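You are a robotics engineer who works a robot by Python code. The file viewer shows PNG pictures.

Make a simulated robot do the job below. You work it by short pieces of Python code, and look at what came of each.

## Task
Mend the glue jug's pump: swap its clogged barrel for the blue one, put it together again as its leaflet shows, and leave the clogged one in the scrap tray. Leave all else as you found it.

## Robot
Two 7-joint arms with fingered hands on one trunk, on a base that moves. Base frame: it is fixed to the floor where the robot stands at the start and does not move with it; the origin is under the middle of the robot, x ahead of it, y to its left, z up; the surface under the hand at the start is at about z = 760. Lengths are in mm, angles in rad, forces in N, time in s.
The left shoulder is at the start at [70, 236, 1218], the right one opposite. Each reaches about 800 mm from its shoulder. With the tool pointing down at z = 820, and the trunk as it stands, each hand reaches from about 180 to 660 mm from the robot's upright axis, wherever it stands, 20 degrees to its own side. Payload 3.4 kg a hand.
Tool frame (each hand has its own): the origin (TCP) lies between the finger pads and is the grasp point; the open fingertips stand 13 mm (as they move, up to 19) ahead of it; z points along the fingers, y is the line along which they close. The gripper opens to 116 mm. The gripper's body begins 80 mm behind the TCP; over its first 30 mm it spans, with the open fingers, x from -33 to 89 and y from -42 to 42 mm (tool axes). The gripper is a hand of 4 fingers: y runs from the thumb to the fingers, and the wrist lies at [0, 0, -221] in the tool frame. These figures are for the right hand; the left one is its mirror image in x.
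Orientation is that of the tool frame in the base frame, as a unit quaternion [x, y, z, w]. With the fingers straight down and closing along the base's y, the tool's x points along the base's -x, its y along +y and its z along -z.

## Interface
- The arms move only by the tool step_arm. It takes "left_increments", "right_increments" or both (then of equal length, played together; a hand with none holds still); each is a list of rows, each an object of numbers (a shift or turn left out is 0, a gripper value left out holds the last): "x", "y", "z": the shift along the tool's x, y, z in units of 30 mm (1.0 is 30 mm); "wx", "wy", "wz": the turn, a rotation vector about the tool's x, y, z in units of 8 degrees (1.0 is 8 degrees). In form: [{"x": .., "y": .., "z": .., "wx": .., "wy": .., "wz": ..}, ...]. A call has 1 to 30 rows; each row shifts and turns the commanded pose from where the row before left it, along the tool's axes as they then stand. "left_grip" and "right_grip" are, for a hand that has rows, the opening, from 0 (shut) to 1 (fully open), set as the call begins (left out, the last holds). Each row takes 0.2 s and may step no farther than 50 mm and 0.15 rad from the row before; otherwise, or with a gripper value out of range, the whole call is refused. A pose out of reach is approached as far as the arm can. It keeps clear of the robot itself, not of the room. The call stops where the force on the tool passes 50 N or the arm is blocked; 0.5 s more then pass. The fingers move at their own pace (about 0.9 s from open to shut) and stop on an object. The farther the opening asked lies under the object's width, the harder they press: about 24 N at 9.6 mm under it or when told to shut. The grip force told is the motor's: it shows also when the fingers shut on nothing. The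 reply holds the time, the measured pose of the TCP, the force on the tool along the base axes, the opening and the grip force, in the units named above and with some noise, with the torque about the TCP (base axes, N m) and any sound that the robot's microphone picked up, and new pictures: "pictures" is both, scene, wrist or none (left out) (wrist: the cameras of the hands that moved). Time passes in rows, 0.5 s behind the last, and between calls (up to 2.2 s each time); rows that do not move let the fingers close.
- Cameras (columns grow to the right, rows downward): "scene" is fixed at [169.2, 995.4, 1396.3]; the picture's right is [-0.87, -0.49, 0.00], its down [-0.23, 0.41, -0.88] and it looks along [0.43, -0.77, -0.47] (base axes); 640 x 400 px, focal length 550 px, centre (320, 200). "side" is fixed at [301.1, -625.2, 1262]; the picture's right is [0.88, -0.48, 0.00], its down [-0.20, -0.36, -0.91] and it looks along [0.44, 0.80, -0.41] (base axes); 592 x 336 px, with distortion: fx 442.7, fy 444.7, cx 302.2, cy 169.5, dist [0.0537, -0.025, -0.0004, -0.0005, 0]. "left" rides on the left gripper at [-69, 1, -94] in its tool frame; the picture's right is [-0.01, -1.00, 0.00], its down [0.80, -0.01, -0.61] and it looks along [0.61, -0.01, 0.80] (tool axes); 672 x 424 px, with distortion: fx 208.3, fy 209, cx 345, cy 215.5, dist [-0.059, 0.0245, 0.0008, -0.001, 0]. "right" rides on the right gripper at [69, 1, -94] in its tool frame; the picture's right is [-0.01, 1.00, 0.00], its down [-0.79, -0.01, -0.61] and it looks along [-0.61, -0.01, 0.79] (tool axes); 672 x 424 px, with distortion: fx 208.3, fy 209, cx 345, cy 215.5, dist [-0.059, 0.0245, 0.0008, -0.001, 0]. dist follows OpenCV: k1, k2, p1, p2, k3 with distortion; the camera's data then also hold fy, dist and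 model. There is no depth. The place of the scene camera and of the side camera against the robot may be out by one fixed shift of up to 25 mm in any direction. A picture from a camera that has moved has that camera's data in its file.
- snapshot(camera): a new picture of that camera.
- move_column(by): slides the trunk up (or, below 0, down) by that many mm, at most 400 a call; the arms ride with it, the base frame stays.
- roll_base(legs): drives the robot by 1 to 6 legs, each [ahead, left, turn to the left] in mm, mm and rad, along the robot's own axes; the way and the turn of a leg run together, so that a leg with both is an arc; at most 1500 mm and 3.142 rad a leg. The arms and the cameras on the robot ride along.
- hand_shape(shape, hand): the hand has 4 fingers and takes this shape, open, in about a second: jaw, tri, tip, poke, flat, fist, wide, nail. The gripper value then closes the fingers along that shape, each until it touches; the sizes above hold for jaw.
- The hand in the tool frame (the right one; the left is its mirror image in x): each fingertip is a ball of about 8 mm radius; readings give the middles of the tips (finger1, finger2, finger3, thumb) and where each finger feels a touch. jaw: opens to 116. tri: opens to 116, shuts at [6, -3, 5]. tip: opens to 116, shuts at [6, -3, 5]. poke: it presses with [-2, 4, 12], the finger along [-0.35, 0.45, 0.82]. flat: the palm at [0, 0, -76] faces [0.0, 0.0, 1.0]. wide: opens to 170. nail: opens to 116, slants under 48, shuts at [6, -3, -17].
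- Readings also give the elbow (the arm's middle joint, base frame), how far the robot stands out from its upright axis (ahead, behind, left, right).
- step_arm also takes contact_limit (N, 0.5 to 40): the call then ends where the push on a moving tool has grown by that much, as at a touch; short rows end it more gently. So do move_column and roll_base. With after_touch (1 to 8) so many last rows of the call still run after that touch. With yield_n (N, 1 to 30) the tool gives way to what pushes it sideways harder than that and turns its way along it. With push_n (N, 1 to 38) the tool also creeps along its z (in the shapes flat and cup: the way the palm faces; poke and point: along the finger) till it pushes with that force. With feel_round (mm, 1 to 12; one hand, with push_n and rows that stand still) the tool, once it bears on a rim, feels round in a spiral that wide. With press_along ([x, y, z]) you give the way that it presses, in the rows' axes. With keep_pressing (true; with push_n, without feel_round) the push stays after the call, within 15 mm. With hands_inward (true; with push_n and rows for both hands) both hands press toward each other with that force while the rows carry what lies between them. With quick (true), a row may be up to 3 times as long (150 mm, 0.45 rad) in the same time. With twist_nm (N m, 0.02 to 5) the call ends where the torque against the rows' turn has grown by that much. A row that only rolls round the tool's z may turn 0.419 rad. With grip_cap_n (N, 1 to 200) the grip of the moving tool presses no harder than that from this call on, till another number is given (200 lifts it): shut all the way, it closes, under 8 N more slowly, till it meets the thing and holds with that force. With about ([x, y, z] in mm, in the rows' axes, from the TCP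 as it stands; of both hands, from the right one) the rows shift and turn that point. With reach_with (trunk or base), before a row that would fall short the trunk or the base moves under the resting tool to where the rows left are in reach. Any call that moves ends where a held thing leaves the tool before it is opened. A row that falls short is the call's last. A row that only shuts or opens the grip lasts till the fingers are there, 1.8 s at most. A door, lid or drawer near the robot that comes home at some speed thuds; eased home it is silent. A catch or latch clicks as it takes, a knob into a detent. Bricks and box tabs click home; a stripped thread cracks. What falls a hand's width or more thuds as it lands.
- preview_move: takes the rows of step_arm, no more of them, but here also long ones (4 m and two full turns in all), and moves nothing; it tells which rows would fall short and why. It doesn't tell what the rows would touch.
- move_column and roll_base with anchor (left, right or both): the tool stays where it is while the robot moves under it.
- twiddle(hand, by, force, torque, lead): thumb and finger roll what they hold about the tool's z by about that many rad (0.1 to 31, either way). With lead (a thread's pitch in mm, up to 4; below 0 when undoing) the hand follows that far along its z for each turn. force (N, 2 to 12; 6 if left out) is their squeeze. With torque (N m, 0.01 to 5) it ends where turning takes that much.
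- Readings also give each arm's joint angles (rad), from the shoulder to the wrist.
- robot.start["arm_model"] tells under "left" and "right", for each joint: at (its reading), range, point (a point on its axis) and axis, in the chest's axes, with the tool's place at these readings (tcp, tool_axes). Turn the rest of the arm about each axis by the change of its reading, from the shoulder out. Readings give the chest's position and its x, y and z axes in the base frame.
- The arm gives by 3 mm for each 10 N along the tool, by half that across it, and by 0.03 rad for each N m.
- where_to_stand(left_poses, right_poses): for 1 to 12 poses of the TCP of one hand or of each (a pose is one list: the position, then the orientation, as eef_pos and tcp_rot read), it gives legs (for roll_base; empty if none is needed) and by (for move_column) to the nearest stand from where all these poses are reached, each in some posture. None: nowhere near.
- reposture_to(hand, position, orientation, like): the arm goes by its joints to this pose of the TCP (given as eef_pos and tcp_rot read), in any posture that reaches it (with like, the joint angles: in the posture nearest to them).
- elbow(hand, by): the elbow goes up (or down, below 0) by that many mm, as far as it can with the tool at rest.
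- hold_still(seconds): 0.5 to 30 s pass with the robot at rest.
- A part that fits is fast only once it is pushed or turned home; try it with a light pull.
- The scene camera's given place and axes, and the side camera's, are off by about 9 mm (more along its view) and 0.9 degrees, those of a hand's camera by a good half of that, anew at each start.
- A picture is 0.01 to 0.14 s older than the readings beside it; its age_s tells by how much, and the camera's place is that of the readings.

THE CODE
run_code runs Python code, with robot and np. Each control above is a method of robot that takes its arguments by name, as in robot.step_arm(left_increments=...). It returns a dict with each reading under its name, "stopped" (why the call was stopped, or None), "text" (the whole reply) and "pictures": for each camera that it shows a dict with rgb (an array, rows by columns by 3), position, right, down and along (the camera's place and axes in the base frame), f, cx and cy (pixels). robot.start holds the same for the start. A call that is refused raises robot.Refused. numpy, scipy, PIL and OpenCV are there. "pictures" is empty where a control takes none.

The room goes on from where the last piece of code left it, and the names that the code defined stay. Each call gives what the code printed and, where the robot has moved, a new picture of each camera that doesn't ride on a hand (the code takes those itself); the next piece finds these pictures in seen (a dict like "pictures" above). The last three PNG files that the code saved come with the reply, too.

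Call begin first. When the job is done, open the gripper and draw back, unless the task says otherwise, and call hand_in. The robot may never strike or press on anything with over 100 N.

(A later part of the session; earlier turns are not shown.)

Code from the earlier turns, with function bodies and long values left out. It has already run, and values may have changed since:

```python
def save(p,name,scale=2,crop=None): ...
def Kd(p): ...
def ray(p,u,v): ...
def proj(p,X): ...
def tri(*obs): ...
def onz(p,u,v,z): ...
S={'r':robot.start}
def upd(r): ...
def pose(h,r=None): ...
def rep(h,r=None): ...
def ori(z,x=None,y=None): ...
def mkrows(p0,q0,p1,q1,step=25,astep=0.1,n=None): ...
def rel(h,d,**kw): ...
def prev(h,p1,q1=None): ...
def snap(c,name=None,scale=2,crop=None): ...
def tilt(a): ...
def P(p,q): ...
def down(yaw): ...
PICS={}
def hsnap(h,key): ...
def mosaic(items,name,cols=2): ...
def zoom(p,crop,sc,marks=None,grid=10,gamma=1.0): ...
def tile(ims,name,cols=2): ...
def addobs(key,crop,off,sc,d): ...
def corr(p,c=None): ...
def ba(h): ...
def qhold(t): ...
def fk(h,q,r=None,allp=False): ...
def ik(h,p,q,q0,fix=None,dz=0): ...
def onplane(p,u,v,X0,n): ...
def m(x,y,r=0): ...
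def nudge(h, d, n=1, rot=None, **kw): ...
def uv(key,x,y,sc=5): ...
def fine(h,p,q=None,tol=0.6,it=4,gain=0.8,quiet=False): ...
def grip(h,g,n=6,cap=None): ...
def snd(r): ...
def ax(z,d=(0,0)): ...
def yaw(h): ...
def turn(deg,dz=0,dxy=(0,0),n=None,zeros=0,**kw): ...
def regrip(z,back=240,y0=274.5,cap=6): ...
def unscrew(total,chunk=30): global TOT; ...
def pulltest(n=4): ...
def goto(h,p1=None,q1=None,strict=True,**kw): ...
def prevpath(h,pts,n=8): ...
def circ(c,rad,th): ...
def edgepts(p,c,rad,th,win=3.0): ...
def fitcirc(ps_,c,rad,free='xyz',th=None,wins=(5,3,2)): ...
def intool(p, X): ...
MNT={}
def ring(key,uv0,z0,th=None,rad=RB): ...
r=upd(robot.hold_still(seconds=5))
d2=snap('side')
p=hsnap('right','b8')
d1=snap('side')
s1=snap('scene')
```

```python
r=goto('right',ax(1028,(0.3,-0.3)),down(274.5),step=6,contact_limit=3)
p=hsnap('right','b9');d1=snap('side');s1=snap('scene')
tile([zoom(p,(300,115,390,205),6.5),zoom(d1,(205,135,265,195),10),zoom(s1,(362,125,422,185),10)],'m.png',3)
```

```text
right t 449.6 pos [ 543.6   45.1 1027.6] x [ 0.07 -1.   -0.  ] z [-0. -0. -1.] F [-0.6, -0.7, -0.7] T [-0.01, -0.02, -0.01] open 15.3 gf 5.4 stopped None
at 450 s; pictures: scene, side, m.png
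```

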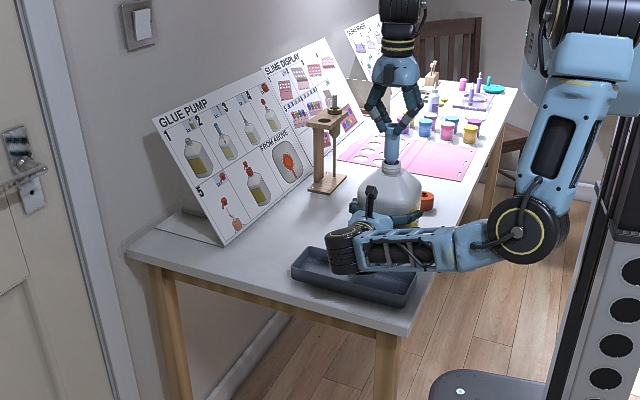

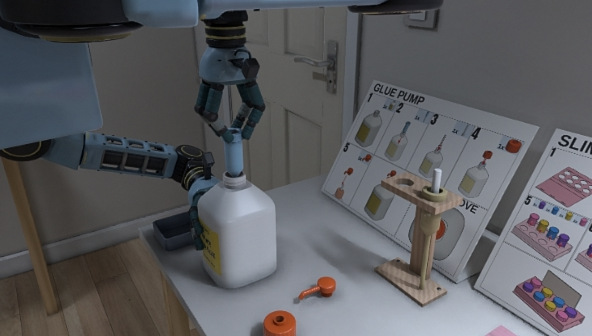

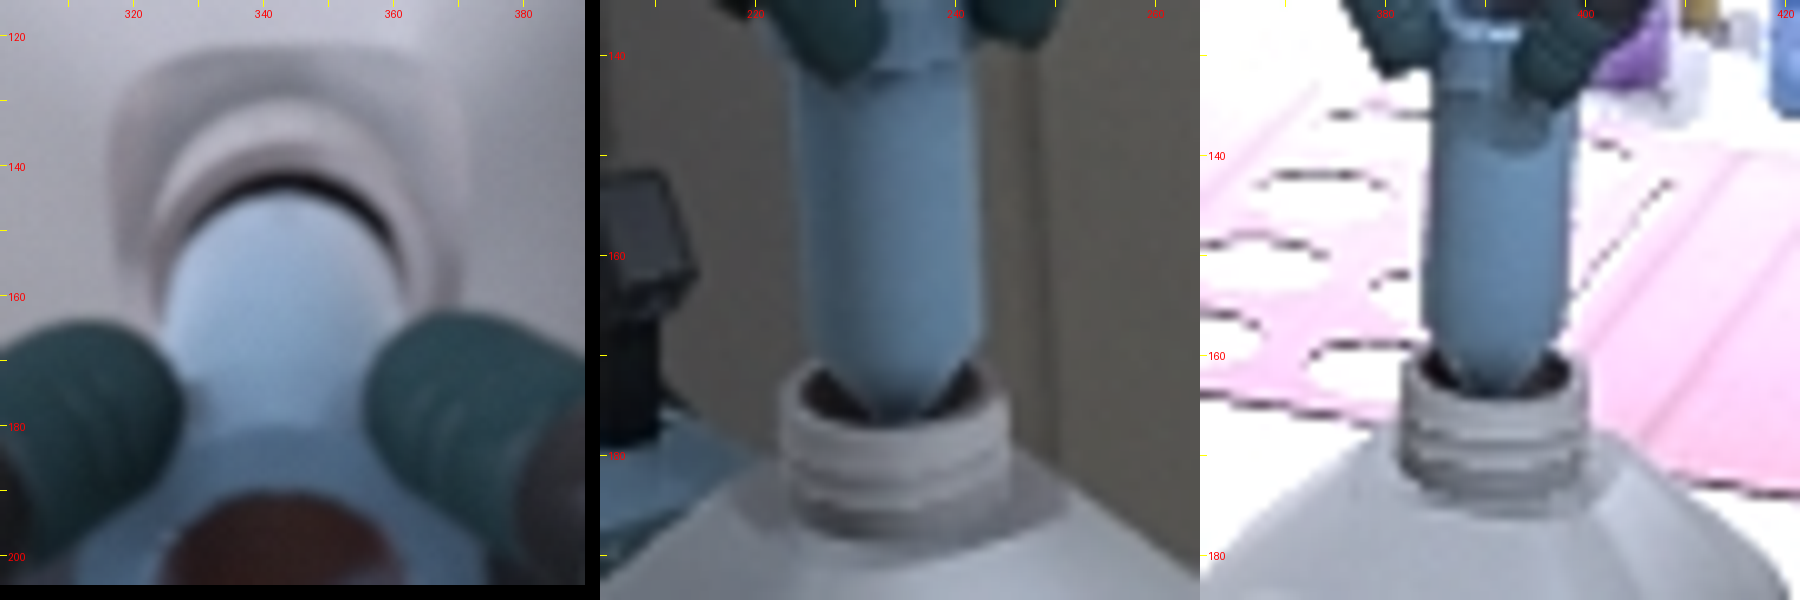

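```python
r=nudge('right',[0,0,-58],n=24,contact_limit=3,zeros=2)
for i in range(20):
    F=np.array(S['r'].get('right_mean force') or S['r']['right_wrist_force'])
    if F[2]>2.0:break
    r=nudge('right',np.r_[np.clip(0.15*F[:2],-0.5,0.5),-1.0],zeros=2)
p=hsnap('right','b10');d1=snap('side');s1=snap('scene')
tile([zoom(p,(290,140,400,250),5.4),zoom(d1,(205,135,265,195),10),zoom(s1,(362,125,422,185),10)],'m.png',3)
```

```text
right t 454.9 pos [545.1  44.8 970. ] x [ 0.07 -1.   -0.  ] z [-0.  0. -1.] F [-0.3, 0.0, -0.4] T [0.03, 0.01, -0.04] open 15.3 gf 4.4 stopped None
right t 456.0 pos [543.8  44.8 968.9] x [ 0.07 -1.   -0.  ] z [-0.  0. -1.] F [0.0, 1.2, 0.4] T [0.01, 0.0, 0.0] open 15.3 gf 4.9 stopped None
right t 456.7 pos [544.2  44.3 968.8] x [ 0.07 -1.   -0.  ] z [-0. -0. -1.] F [0.3, 0.0, -1.4] T [0.0, 0.0, -0.01] open 15.3 gf 4.8 stopped None
right t 457.4 pos [543.1  44.7 967.9] x [ 0.07 -1.   -0.  ] z [-0.  0. -1.] F [-0.1, 0.6, 0.1] T [-0.03, 0.02, 0.0] open 15.3 gf 4.9 stopped None
right t 458.1 pos [544.3  43.9 967.1] x [ 0.07 -1.   -0.  ] z [-0.  0. -1.] F [-0.8, 1.4, -0.4] T [-0.01, 0.02, -0.01] open 15.3 gf 4.6 stopped None
right t 458.8 pos [544.3  44.8 964.8] x [ 0.07 -1.   -0.  ] z [-0. -0. -1.] F [-1.0, -0.7, -0.7] T [0.02, -0.01, 0.01] open 15.3 gf 5.4 stopped None
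right t 459.7 pos [542.8  43.5 964.1] x [ 0.07 -1.   -0.  ] z [-0. -0. -1.] F [-0.8, 0.5, -0.6] T [0.02, 0.03, 0.0] open 15.3 gf 5.3 stopped None
right t 460.3 pos [543.2  43.4 963.7] x [ 0.07 -1.   -0.  ] z [-0.  0. -1.] F [-1.0, 0.4, 0.4] T [0.01, 0.03, -0.01] open 15.3 gf 5.1 stopped None
right t 461.0 pos [542.9  44.6 963. ] x [ 0.07 -1.   -0.  ] z [-0.  0. -1.] F [-0.6, -0.8, 3.1] T [0.0, 0.0, 0.01] open 15.4 gf 5.2 stopped None
at 461 s; pictures: scene, side, m.png
```

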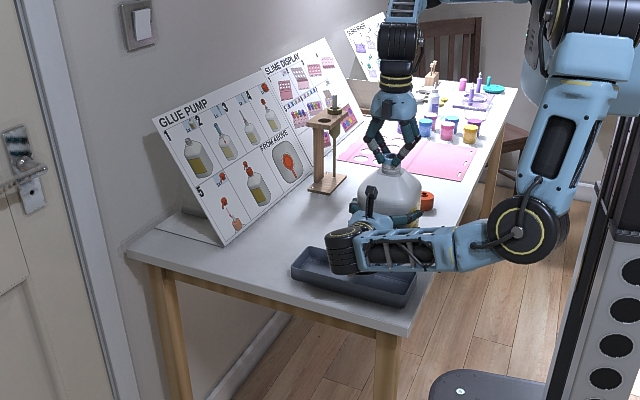

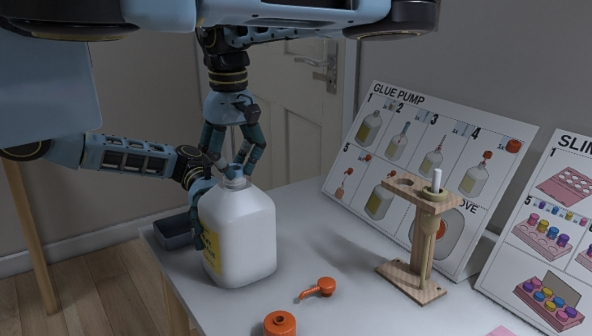

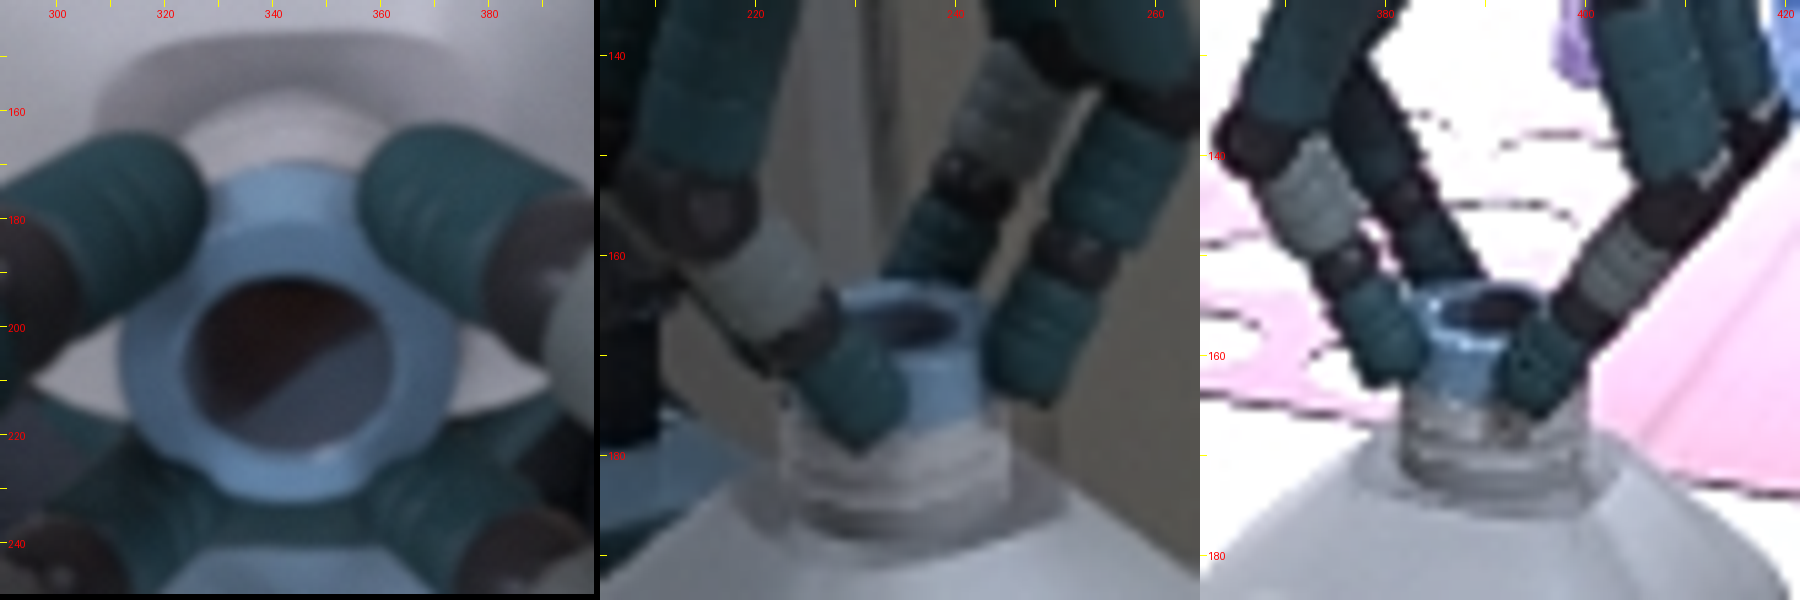

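```python
nudge('right',[0,0,0.7],quiet=True)
grip('right',0.22,n=3,cap=10);r=grip('right',0.4,n=2)
assert not r.get('right_touch')
hsnap('right','b11');ring('b11',(342,206),960)
goto('right',ax(1030),down(274.5),step=10)
hsnap('right','b12');ring('b12',(343,160),960)
d1=snap('side');s1=snap('scene');REF_side,REF_scene=d1,s1
TX=down(274.5).apply([1,0,0])
goto('right',[786.8,-150,1030],down(274.5));hsnap('right','p0')
goto('right',[786.8-19*TX[0],-176.8-19*TX[1],1010],down(274.5),step=10);hsnap('right','p1')
goto('right',[786.8-19*TX[0],-176.8-19*TX[1],983],down(274.5),step=6,contact_limit=3,grip=0.25);hsnap('right','p2')
tile([zoom(PICS['p1'],(290,110,400,220),6),zoom(PICS['p2'],(290,120,400,230),6),zoom(d1,(205,145,265,195),10),zoom(s1,(362,135,422,185),10)],'m.png',2)
```

```text
right t 462.7 pos [543.5  44.7 962.4] x [ 0.07 -1.   -0.  ] z [-0. -0. -1.] F [0.8, 0.4, 0.3] T [0.02, 0.02, -0.01] open 25.0 gf 0.1 stopped None
  tips [[19.2, 19.8, 5.2], [-19.1, 20.0, 6.0], [-18.9, -20.2, 4.5], [19.0, -20.4, 4.9]] touch None meanF [-0.35, 0.0, 1.14]
right t 463.7 pos [543.5  44.7 962.4] x [ 0.07 -1.   -0.  ] z [-0. -0. -1.] F [-0.4, 0.6, 0.1] T [0.0, -0.03, -0.02] open 46.5 gf 0.0 stopped None
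  tips [[19.5, 30.8, 4.7], [-19.1, 31.0, 5.2], [-18.2, -30.6, 4.7], [19.3, -30.8, 4.9]] touch None meanF [0.23, -0.3, -0.07]
b11 world [543.28  46.78 960.68] res 0.19 tool [-1.68 -0.1   2.23]
right t 465.7 pos [ 543.    43.4 1029.7] x [ 0.08 -1.   -0.  ] z [-0. -0. -1.] F [-1.1, 0.0, -0.3] T [0.04, -0.01, -0.03] open 46.6 gf 0.0 stopped None
b12 world [542.92  46.5  959.01] res 0.19 tool [-2.23 -0.11 72.3 ]
right t 468.9 pos [ 788.2 -148.2 1030.9] x [ 0.08 -1.    0.  ] z [ 0. -0. -1.] F [0.0, -0.1, 0.9] T [0.0, 0.0, 0.01] open 46.6 gf 0.0 stopped None
right t 469.9 pos [ 784.5 -157.3 1012.1] x [ 0.08 -1.    0.  ] z [ 0. -0. -1.] F [0.1, 0.3, -0.3] T [-0.03, 0.0, -0.01] open 46.6 gf 0.1 stopped None
right t 472.1 pos [ 784.9 -158.   983.4] x [ 0.08 -1.    0.  ] z [ 0. -0. -1.] F [-0.9, -1.0, 0.3] T [-0.02, 0.0, -0.01] open 29.4 gf 0.1 stopped None
at 472 s; pictures: scene, side, m.png
```

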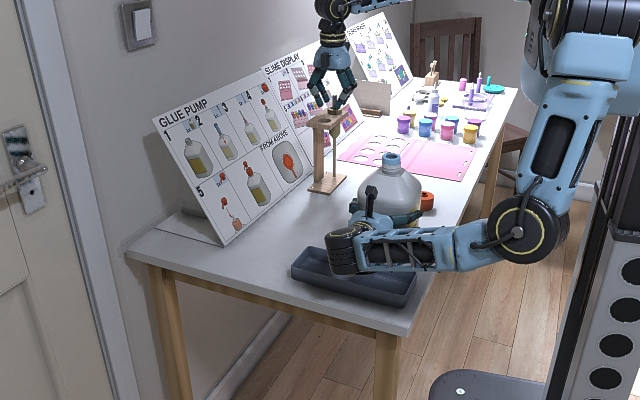

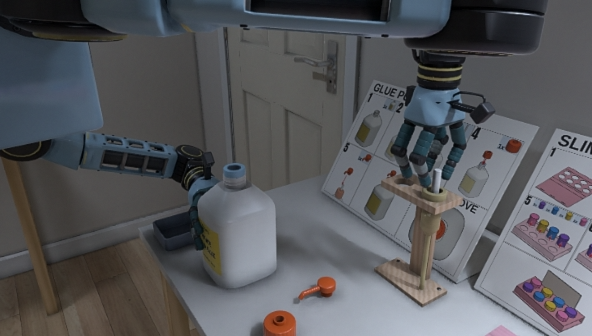

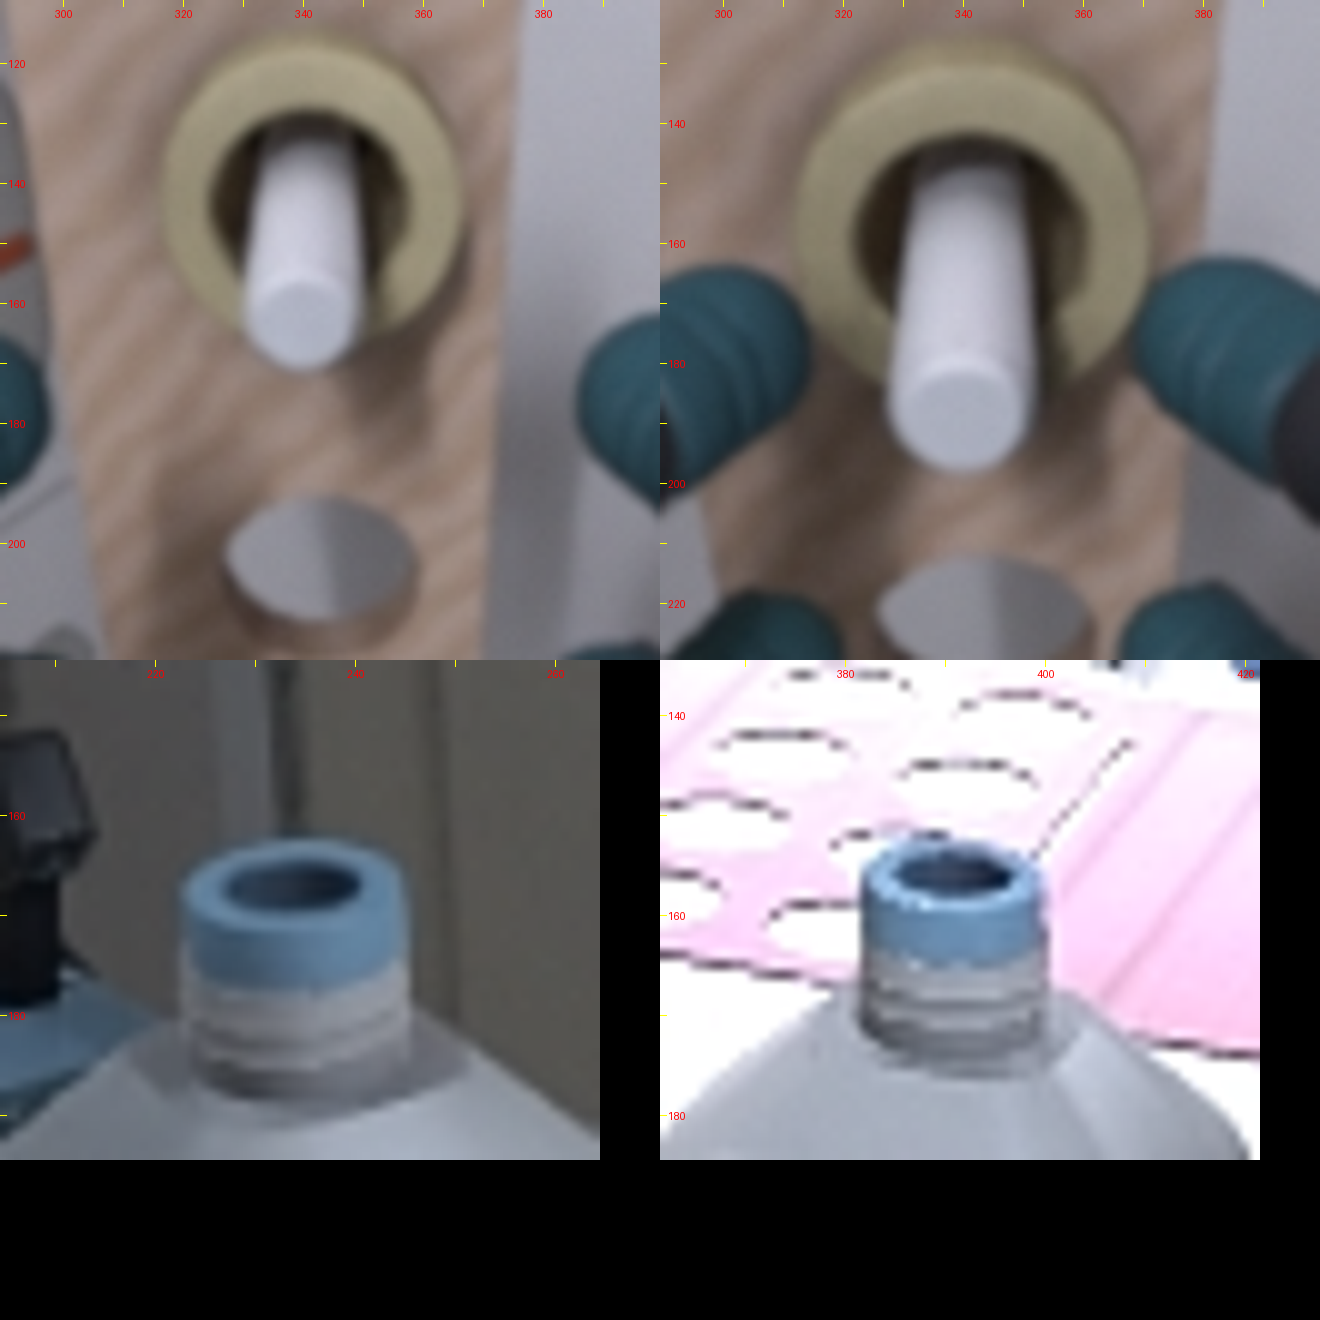

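```python
th=np.radians(np.linspace(140,400,40))
c=ring('p2',(341.5,159.5),957,th=th)
ring('p1',(341.3,143.5),957,th=th)
X,e=tri((corr(PICS['p1']),290+302/6-.5,110+323/6-.5),(corr(PICS['p2']),290+301/6-.5,120+417/6-.5));print(X,e)
for z in (988,990,992): 
    X=onz(corr(PICS['p2']),290+301/6-.5,120+417/6-.5,z);print(z,intool(PICS['p2'],X))
# where the fingertip middles appear
p=PICS['p2'];Mc=np.stack([p['right'],p['down'],p['along']],1)
def fromtool(p,x): return p['position']+np.stack([p['right'],p['down'],p['along']],1)@np.linalg.solve(MNT[p['h']][1],np.array(x,float)-MNT[p['h']][0])
print([proj(corr(p),fromtool(p,t))[0] for t in S['r']['right_fingertips']])
```

```text
p2 world [ 787.72 -176.37  959.77] res 0.32 tool [19.42 -0.2  22.11]
p1 world [ 785.95 -177.38  961.68] res 0.23 tool [20.15 -0.52 50.  ]
[ 787.34 -178.1   996.96] [1.0, 1.0]
988 [16.14 -1.03 -6.12]
990 [17.28 -0.97 -8.11]
992 [ 18.41  -0.9  -10.11]
[array([381.96, 174.87]), array([377.92, 227.99]), array([309.3 , 229.34]), array([301.69, 175.3 ])]
at 472 s; pictures: none, as the robot has not moved
```

```python
nudge('right',[0.7,-0.9,-1.5],zeros=2)
hsnap('right','p3');ring('p3',(341.5,161),957,th=th)
grip('right',0.0,n=8,cap=5)
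hsnap('right','p4')
r=nudge('right',[0,0,12],n=4,zeros=2);print(r['right_fingertips'],r.get('right_touch'))
hsnap('right','p5');d1=snap('side');s1=snap('scene')
tile([zoom(PICS['p4'],(290,120,400,240),5.5),zoom(PICS['p5'],(290,120,400,240),5.5),zoom(d1,(405,145,470,210),10),zoom(s1,(305,70,365,130),10)],'m.png',2)
```

```text
right t 472.8 pos [ 784.5 -158.8  980.2] x [ 0.08 -1.    0.  ] z [ 0. -0. -1.] F [-1.1, -0.6, 0.3] T [0.01, -0.01, 0.0] open 29.4 gf 0.1 stopped None
p3 world [ 786.42 -177.09  961.  ] res 0.34 tool [19.01  0.44 20.55]
right t 475.4 pos [ 784.6 -158.8  980.3] x [ 0.08 -1.    0.  ] z [ 0. -0. -1.] F [0.2, 0.2, 0.9] T [0.01, 0.01, 0.01] open 3.7 gf 5.1 stopped None
  tips [[19.1, 13.2, 3.5], [-18.9, 7.0, 4.5], [-19.6, -4.7, 4.1], [19.2, -9.7, 4.0]] touch [[19.4, 7.8, 3.9], None, None, [19.4, -4.2, 4.2]] meanF [0.05, -0.14, -0.03]
right t 476.7 pos [ 785.3 -158.7  992.9] x [ 0.08 -1.    0.  ] z [ 0. -0. -1.] F [-0.2, -0.3, -0.7] T [0.0, 0.02, -0.01] open 3.7 gf 5.1 stopped None
[[19.1, 13.2, 3.5], [-18.9, 7.0, 4.5], [-19.6, -4.7, 4.1], [19.2, -9.7, 4.0]] [[18.7, 8.2, 4.0], None, None, [18.8, -4.4, 5.0]]
at 477 s; pictures: scene, side, m.png
```

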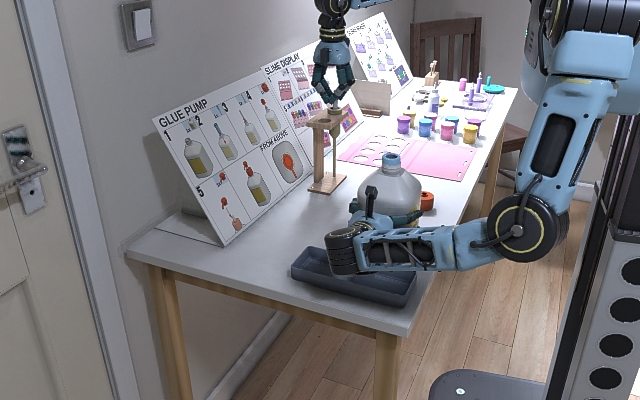

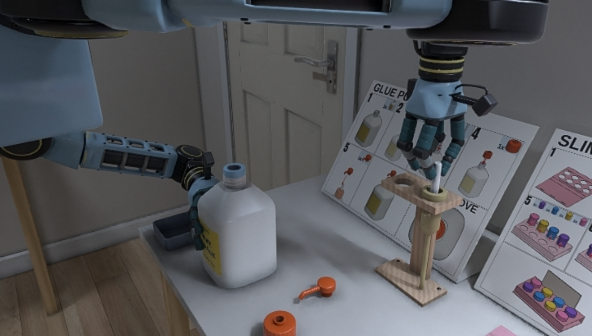

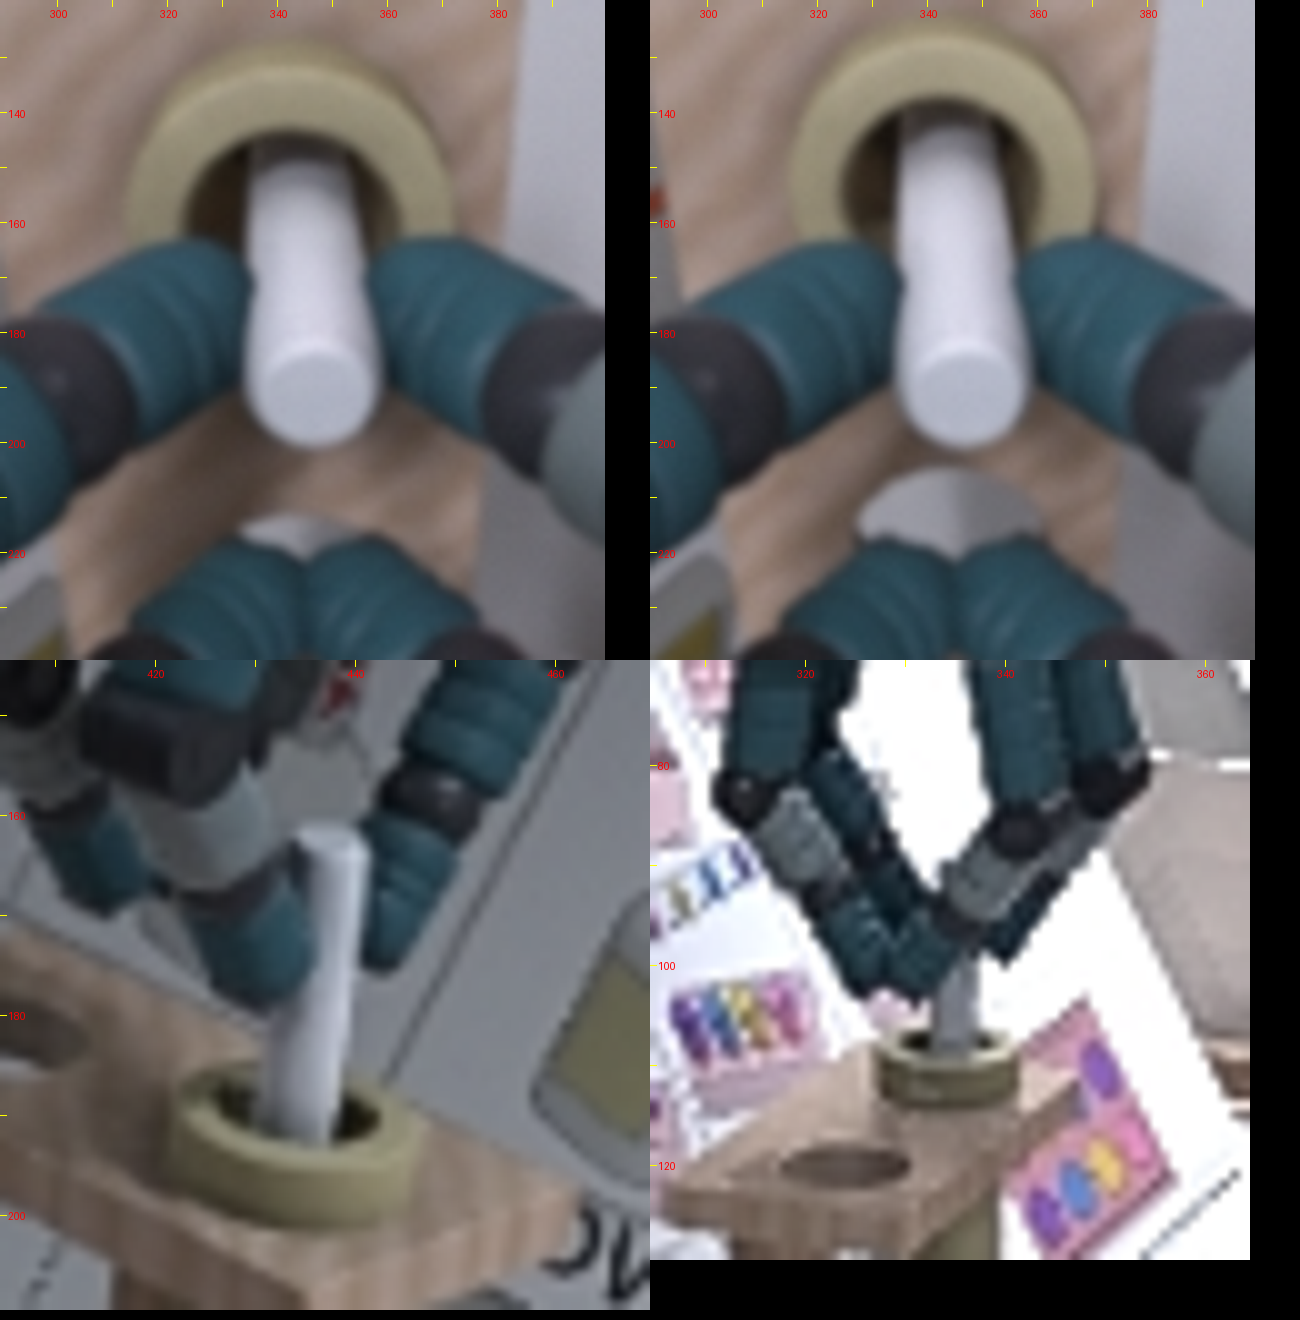

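```python
r=nudge('right',[0,0,36],n=12,zeros=2,contact_limit=3)
hsnap('right','p6');d0=snap('side')
r=nudge('right',[0,0,14],n=5,zeros=2,contact_limit=3);print(r['right_fingertips'],r.get('right_touch'))
hsnap('right','p7');d1=snap('side');s1=snap('scene')
tile([zoom(PICS['p6'],(305,110,385,210),6),zoom(PICS['p7'],(305,105,385,205),6),zoom(d0,(410,130,470,210),7.5),zoom(d1,(410,130,470,210),7.5),zoom(s1,(305,60,365,130),8)],'m.png',3)
```

```text
right t 479.7 pos [ 786.3 -159.1 1028.5] x [ 0.08 -1.    0.  ] z [ 0. -0. -1.] F [0.8, 0.0, -0.5] T [0.02, -0.02, 0.02] open 3.7 gf 4.9 stopped None
right t 481.3 pos [ 786.1 -158.5 1042.6] x [ 0.08 -1.    0.  ] z [ 0. -0. -1.] F [-0.2, -0.1, 0.6] T [-0.01, 0.01, -0.01] open 3.7 gf 4.9 stopped None
[[19.1, 13.2, 3.5], [-18.9, 7.0, 4.5], [-19.6, -4.7, 4.1], [19.2, -9.7, 4.0]] [[19.3, 7.4, 4.1], None, None, [18.2, -3.6, 4.2]]
at 481 s; pictures: scene, side, m.png
```

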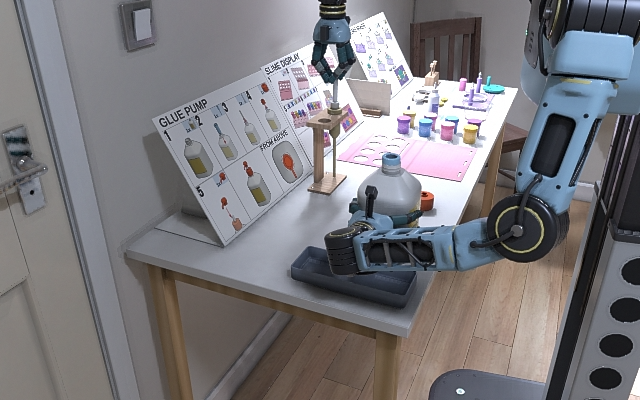

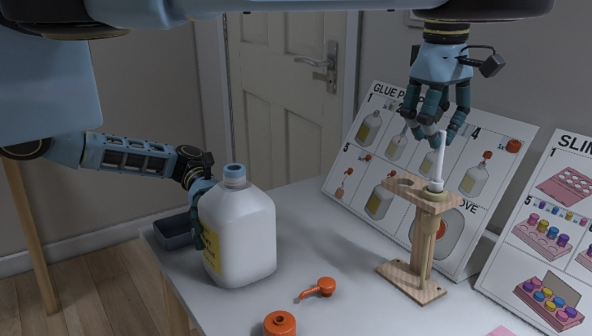

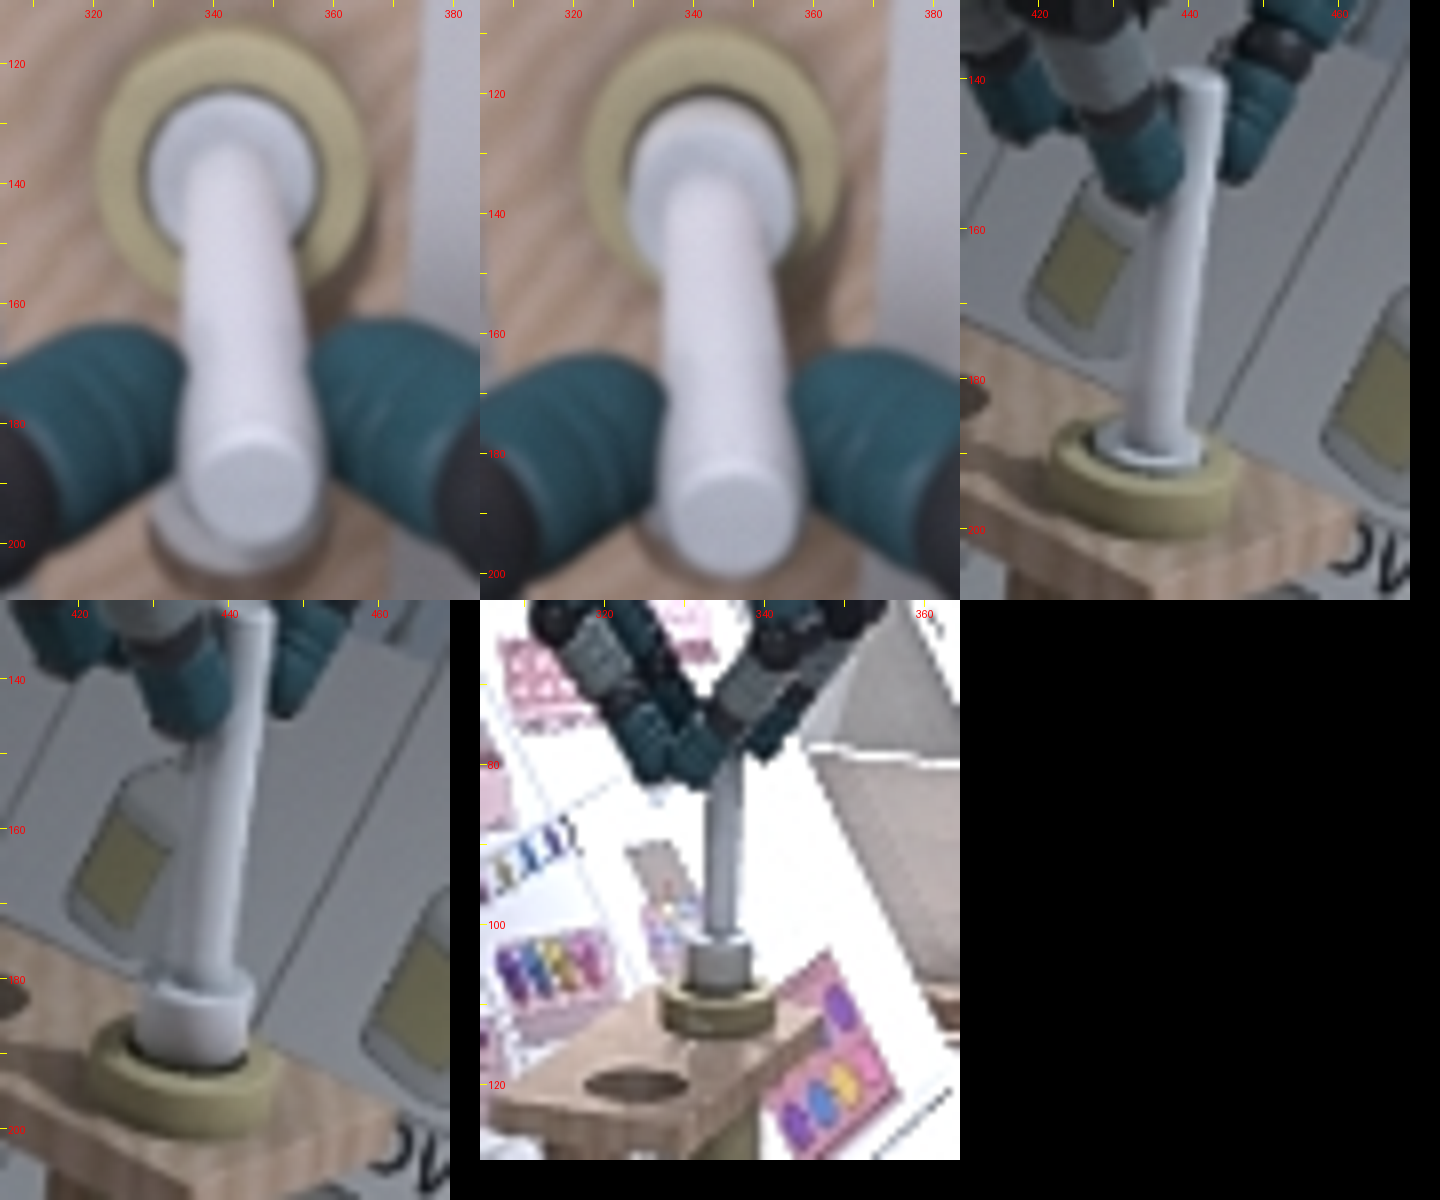

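```python
RO=18.2
thO=np.radians(np.linspace(150,390,44))
def ringO(key,uv0,z0,free='xyz',rad=RO):
    p=corr(PICS[key]);c0=onz(p,*uv0,z0)
    x,e=fitcirc([p],c0,rad,free,th=thO,wins=(4,3,2));t=intool(PICS[key],x[:3]);print(key,'world',x,'res %.2f'%e,'tool',t,'px',proj(p,x[:3])[0]);return t
ringO('p7',(342.8,131),959,'xyr');ringO('p6',(343.2,136.5),959,'xyr')
nudge('right',[0,0,25],n=5)
goto('right',[541.4,63.5,1070],down(274.5),step=12)
goto('right',[541.4,63.5,1051],down(274.5),step=4,contact_limit=3)
hsnap('right','p8');d1=snap('side');s1=snap('scene')
ringO('p8',(342.8,131),961,'xyr')
tile([zoom(PICS['p7'],(312,105,375,175),9),zoom(PICS['p8'],(312,105,375,175),9),zoom(d1,(210,135,260,190),11),zoom(s1,(366,125,416,180),11)],'m.png',2)
```

```text
p7 world [ 787.7  -178.11  959.     17.82] res 0.37 tool [19.25  0.7  83.14] px [342.84 132.97]
p6 world [ 786.18 -177.09  959.     17.93] res 0.30 tool [18.05  0.83 70.05] px [343.04 139.09]
right t 482.8 pos [ 785.7 -159.4 1068.6] x [ 0.08 -1.    0.  ] z [ 0. -0. -1.] F [0.5, -0.8, -0.3] T [0.03, -0.01, 0.01] open 3.7 gf 5.3 stopped None
right t 489.5 pos [ 540.7   64.1 1071.4] x [ 0.07 -1.   -0.  ] z [-0.  0. -1.] F [-0.1, -0.2, -0.5] T [0.01, 0.02, 0.02] open 3.9 gf 5.7 stopped None
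right t 491.3 pos [ 540.5   62.5 1050.1] x [ 0.08 -1.   -0.  ] z [-0.  0. -1.] F [0.2, -0.3, -0.5] T [0.02, -0.01, -0.03] open 3.1 gf 4.9 stopped None
p8 world [543.35  45.15 961.    18.29] res 0.57 tool [18.5  -0.87 87.83] px [341.03 132.41]
at 491 s; pictures: scene, side, m.png
```

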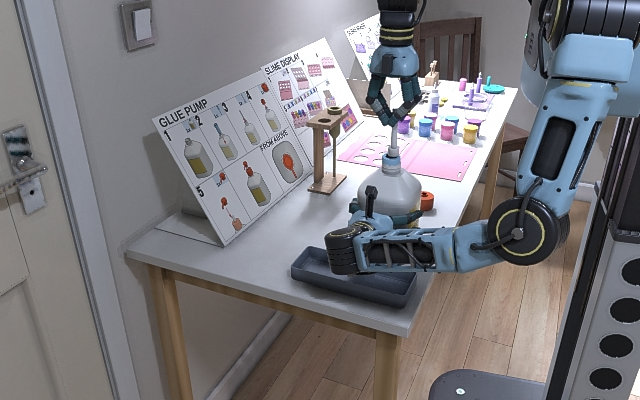

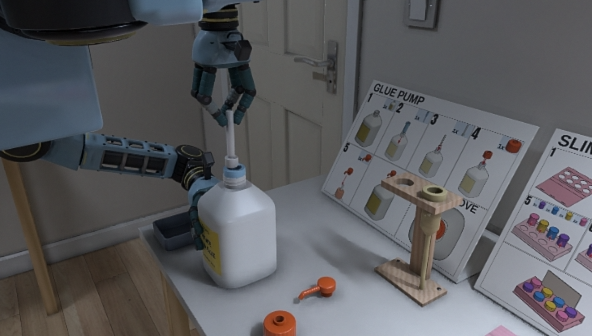

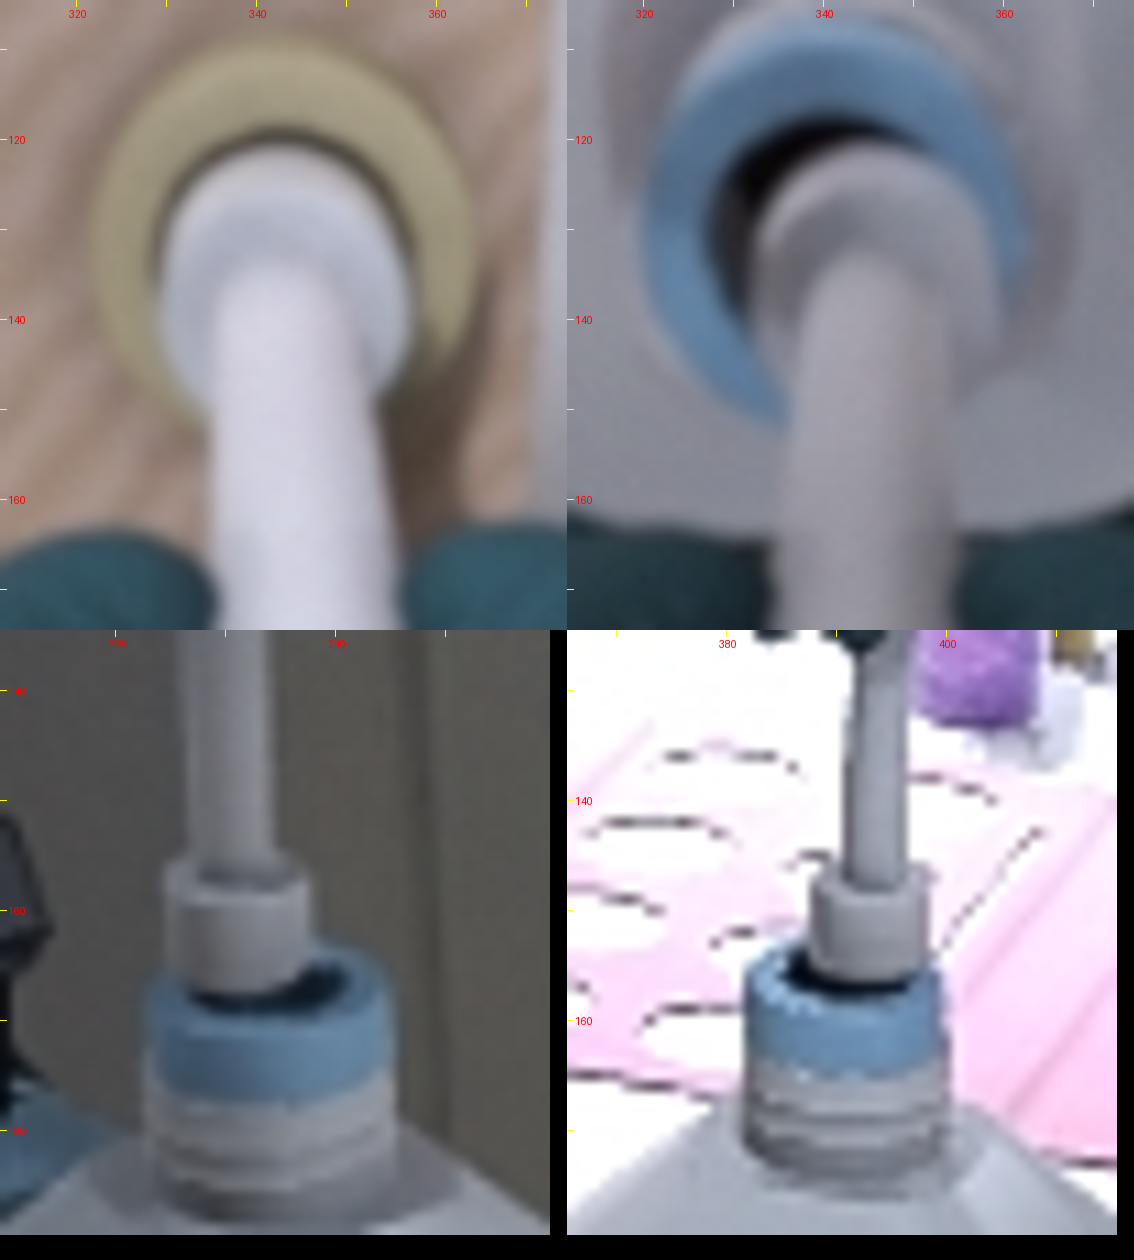

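```python
nudge('right',[3.8,0.3,-1],n=3,zeros=2)
hsnap('right','p9');d1=snap('side');s1=snap('scene')
tile([zoom(PICS['p7'],(312,105,375,175),9),zoom(PICS['p9'],(312,105,375,175),9),zoom(d1,(210,135,260,190),11),zoom(s1,(366,125,416,180),11)],'m.png',2)
```

```text
right t 492.4 pos [ 545.5   63.7 1048.4] x [ 0.08 -1.   -0.  ] z [-0.  0. -1.] F [0.5, -0.9, 0.1] T [-0.02, -0.02, -0.02] open 3.1 gf 5.2 stopped None
at 492 s; pictures: scene, side, m.png
```

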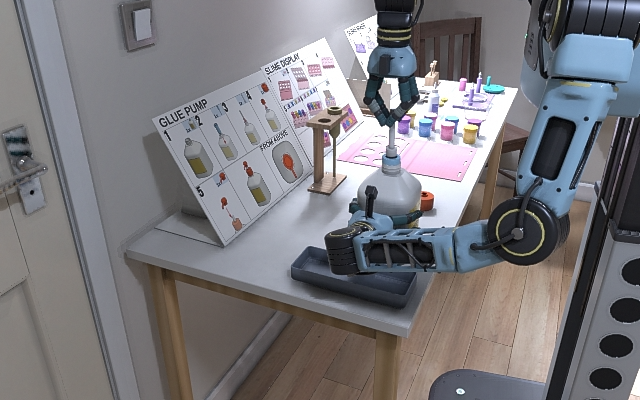

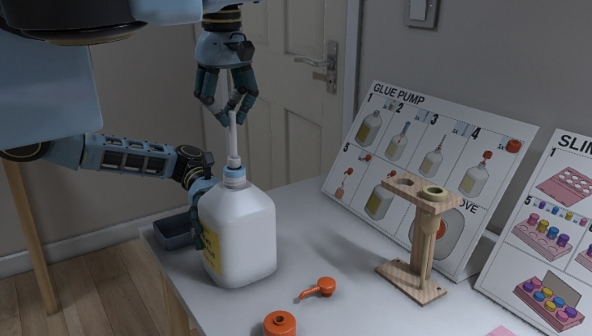

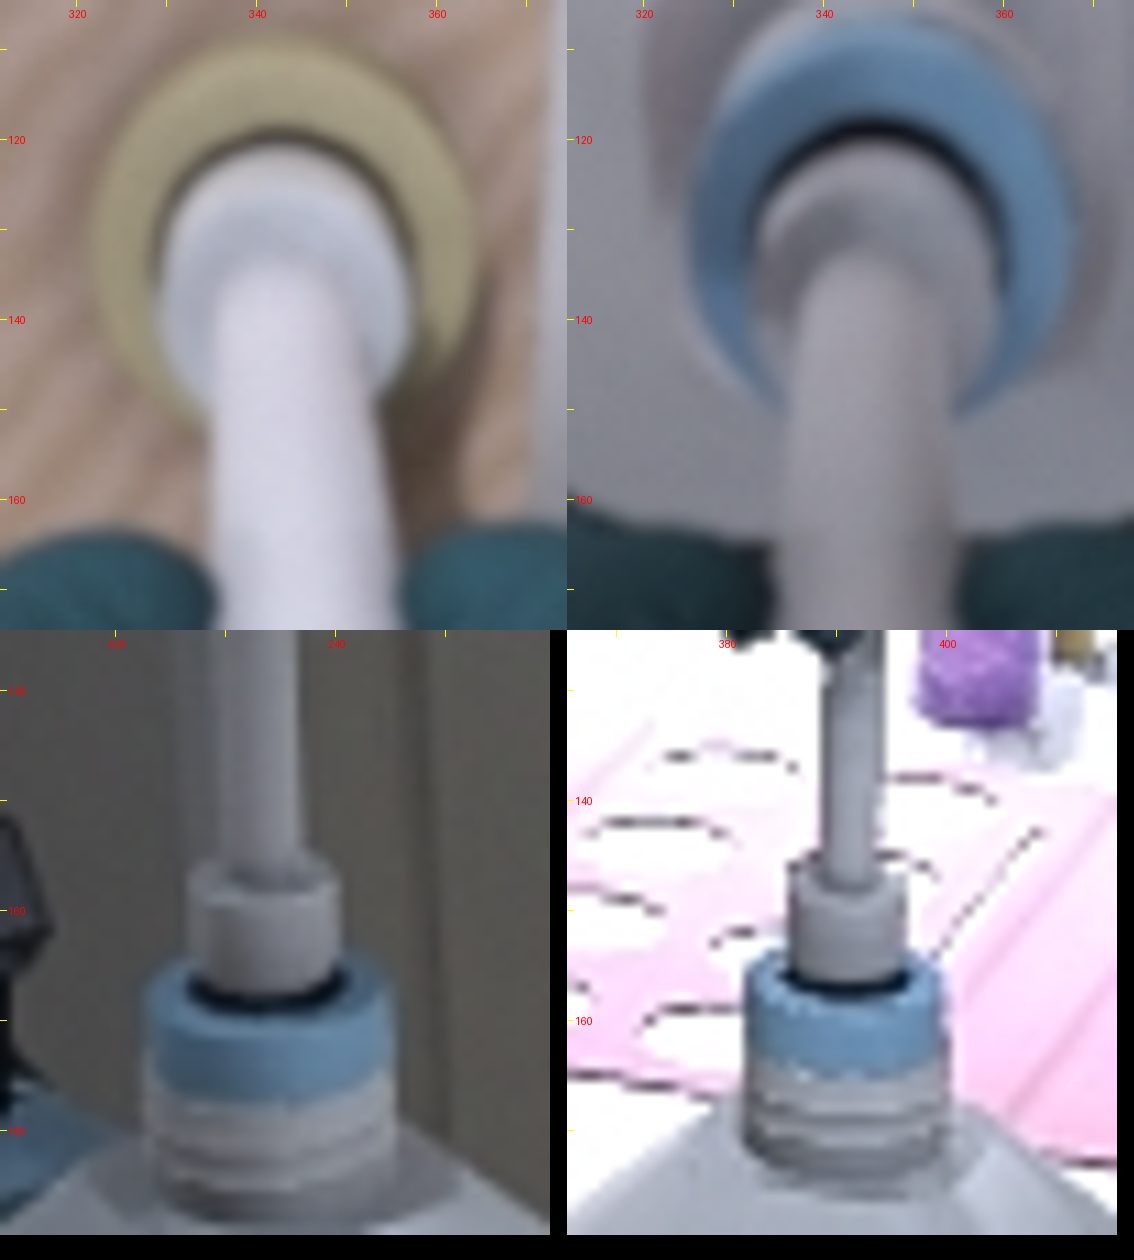

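```python
ok=True
for i in range(6):
    r=nudge('right',[0,0,-1.5],zeros=2)
    if r['right_mean force'][2]>1.2: ok=False;break
if ok:
    r=nudge('right',[0,0,-48],n=20,contact_limit=2.5,zeros=2)
    if not r['stopped']:
        for i in range(16):
            r=nudge('right',[0,0,-1.0],zeros=2)
            if r['right_mean force'][2]>1.2:break
print(r['right_fingertips'],r.get('right_touch'))
hsnap('right','p10');d1=snap('side');s1=snap('scene')
tile([zoom(PICS['p10'],(300,120,390,215),6.5),zoom(d1,(210,135,260,190),11),zoom(s1,(366,125,416,180),11)],'m.png',3)
```

```text
right t 493.2 pos [ 544.6   63.4 1047.5] x [ 0.08 -1.   -0.  ] z [-0.  0. -1.] F [0.4, -0.1, -0.7] T [-0.02, 0.0, -0.01] open 2.6 gf 4.6 stopped None
right t 493.9 pos [ 545.6   63.7 1046.3] x [ 0.08 -1.   -0.  ] z [-0.  0. -1.] F [-0.1, -0.5, -0.4] T [0.02, 0.02, 0.02] open 2.6 gf 4.8 stopped None
right t 494.6 pos [ 545.6   61.9 1044.8] x [ 0.08 -1.   -0.  ] z [-0.  0. -1.] F [0.1, 0.1, 0.1] T [0.0, 0.04, -0.04] open 3.1 gf 5.0 stopped None
right t 495.5 pos [ 545.7   64.4 1042.4] x [ 0.08 -1.   -0.  ] z [-0.  0. -1.] F [-0.2, 0.1, 0.0] T [0.0, 0.0, 0.01] open 3.0 gf 5.0 stopped None
right t 496.2 pos [ 545.1   64.5 1041.3] x [ 0.08 -1.   -0.  ] z [-0.  0. -1.] F [-0.1, 0.6, -0.4] T [0.01, 0.03, -0.03] open 3.0 gf 5.1 stopped None
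right t 496.9 pos [ 544.6   62.7 1041.5] x [ 0.08 -1.   -0.  ] z [-0.  0. -1.] F [0.5, 1.3, -1.0] T [0.0, 0.02, 0.02] open 3.0 gf 5.0 stopped None
right t 501.5 pos [545.5  63.8 993.4] x [ 0.08 -1.   -0.  ] z [-0. -0. -1.] F [-0.7, 0.1, -0.5] T [0.01, -0.02, -0.01] open 3.0 gf 5.4 stopped None
right t 502.4 pos [545.4  63.6 991.9] x [ 0.08 -1.   -0.  ] z [-0.  0. -1.] F [-0.4, -0.4, 0.0] T [-0.03, -0.02, 0.0] open 3.0 gf 5.2 stopped None
right t 503.0 pos [546.1  64.5 990.6] x [ 0.08 -1.   -0.  ] z [-0.  0. -1.] F [-0.3, 0.0, -0.5] T [0.02, 0.03, -0.01] open 3.0 gf 5.0 stopped None
right t 503.7 pos [545.4  62.9 989.3] x [ 0.08 -1.   -0.  ] z [-0.  0. -1.] F [1.2, 0.2, -0.3] T [0.0, 0.0, 0.0] open 3.0 gf 5.0 stopped None
right t 504.4 pos [545.9  63.5 989.3] x [ 0.08 -1.   -0.  ] z [-0.  0. -1.] F [-0.5, 0.7, 0.0] T [0.0, 0.02, -0.04] open 3.0 gf 4.8 stopped None
right t 505.1 pos [545.1  63.1 988. ] x [ 0.08 -1.   -0.  ] z [-0.  0. -1.] F [0.1, 0.1, 1.0] T [0.0, 0.04, -0.04] open 3.0 gf 4.4 stopped None
right t 505.8 pos [545.8  62.3 987.1] x [ 0.08 -1.   -0.  ] z [-0.  0. -1.] F [0.4, -0.4, 0.2] T [-0.01, 0.0, -0.02] open 3.0 gf 5.2 stopped None
right t 506.5 pos [544.6  63.  985.9] x [ 0.08 -1.   -0.  ] z [-0.  0. -1.] F [-0.4, -0.1, 0.3] T [0.01, 0.0, 0.0] open 3.0 gf 4.9 stopped None
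right t 507.2 pos [546.4  62.9 984.5] x [ 0.08 -1.   -0.  ] z [-0.  0. -1.] F [-1.0, 1.0, 1.3] T [-0.01, 0.01, 0.01] open 3.2 gf 4.5 stopped None
right t 507.9 pos [545.2  62.8 985.1] x [ 0.08 -1.   -0.  ] z [-0.  0. -1.] F [-0.5, -0.1, 2.4] T [-0.08, 0.02, 0.02] open 3.3 gf 5.0 stopped None
[[19.3, 13.0, 5.1], [-18.9, 7.0, 4.5], [-19.6, -4.7, 4.1], [19.1, -10.2, 4.6]] [[19.4, 7.9, 5.2], None, None, [18.4, -4.0, 4.3]]
at 508 s; pictures: scene, side, m.png
```

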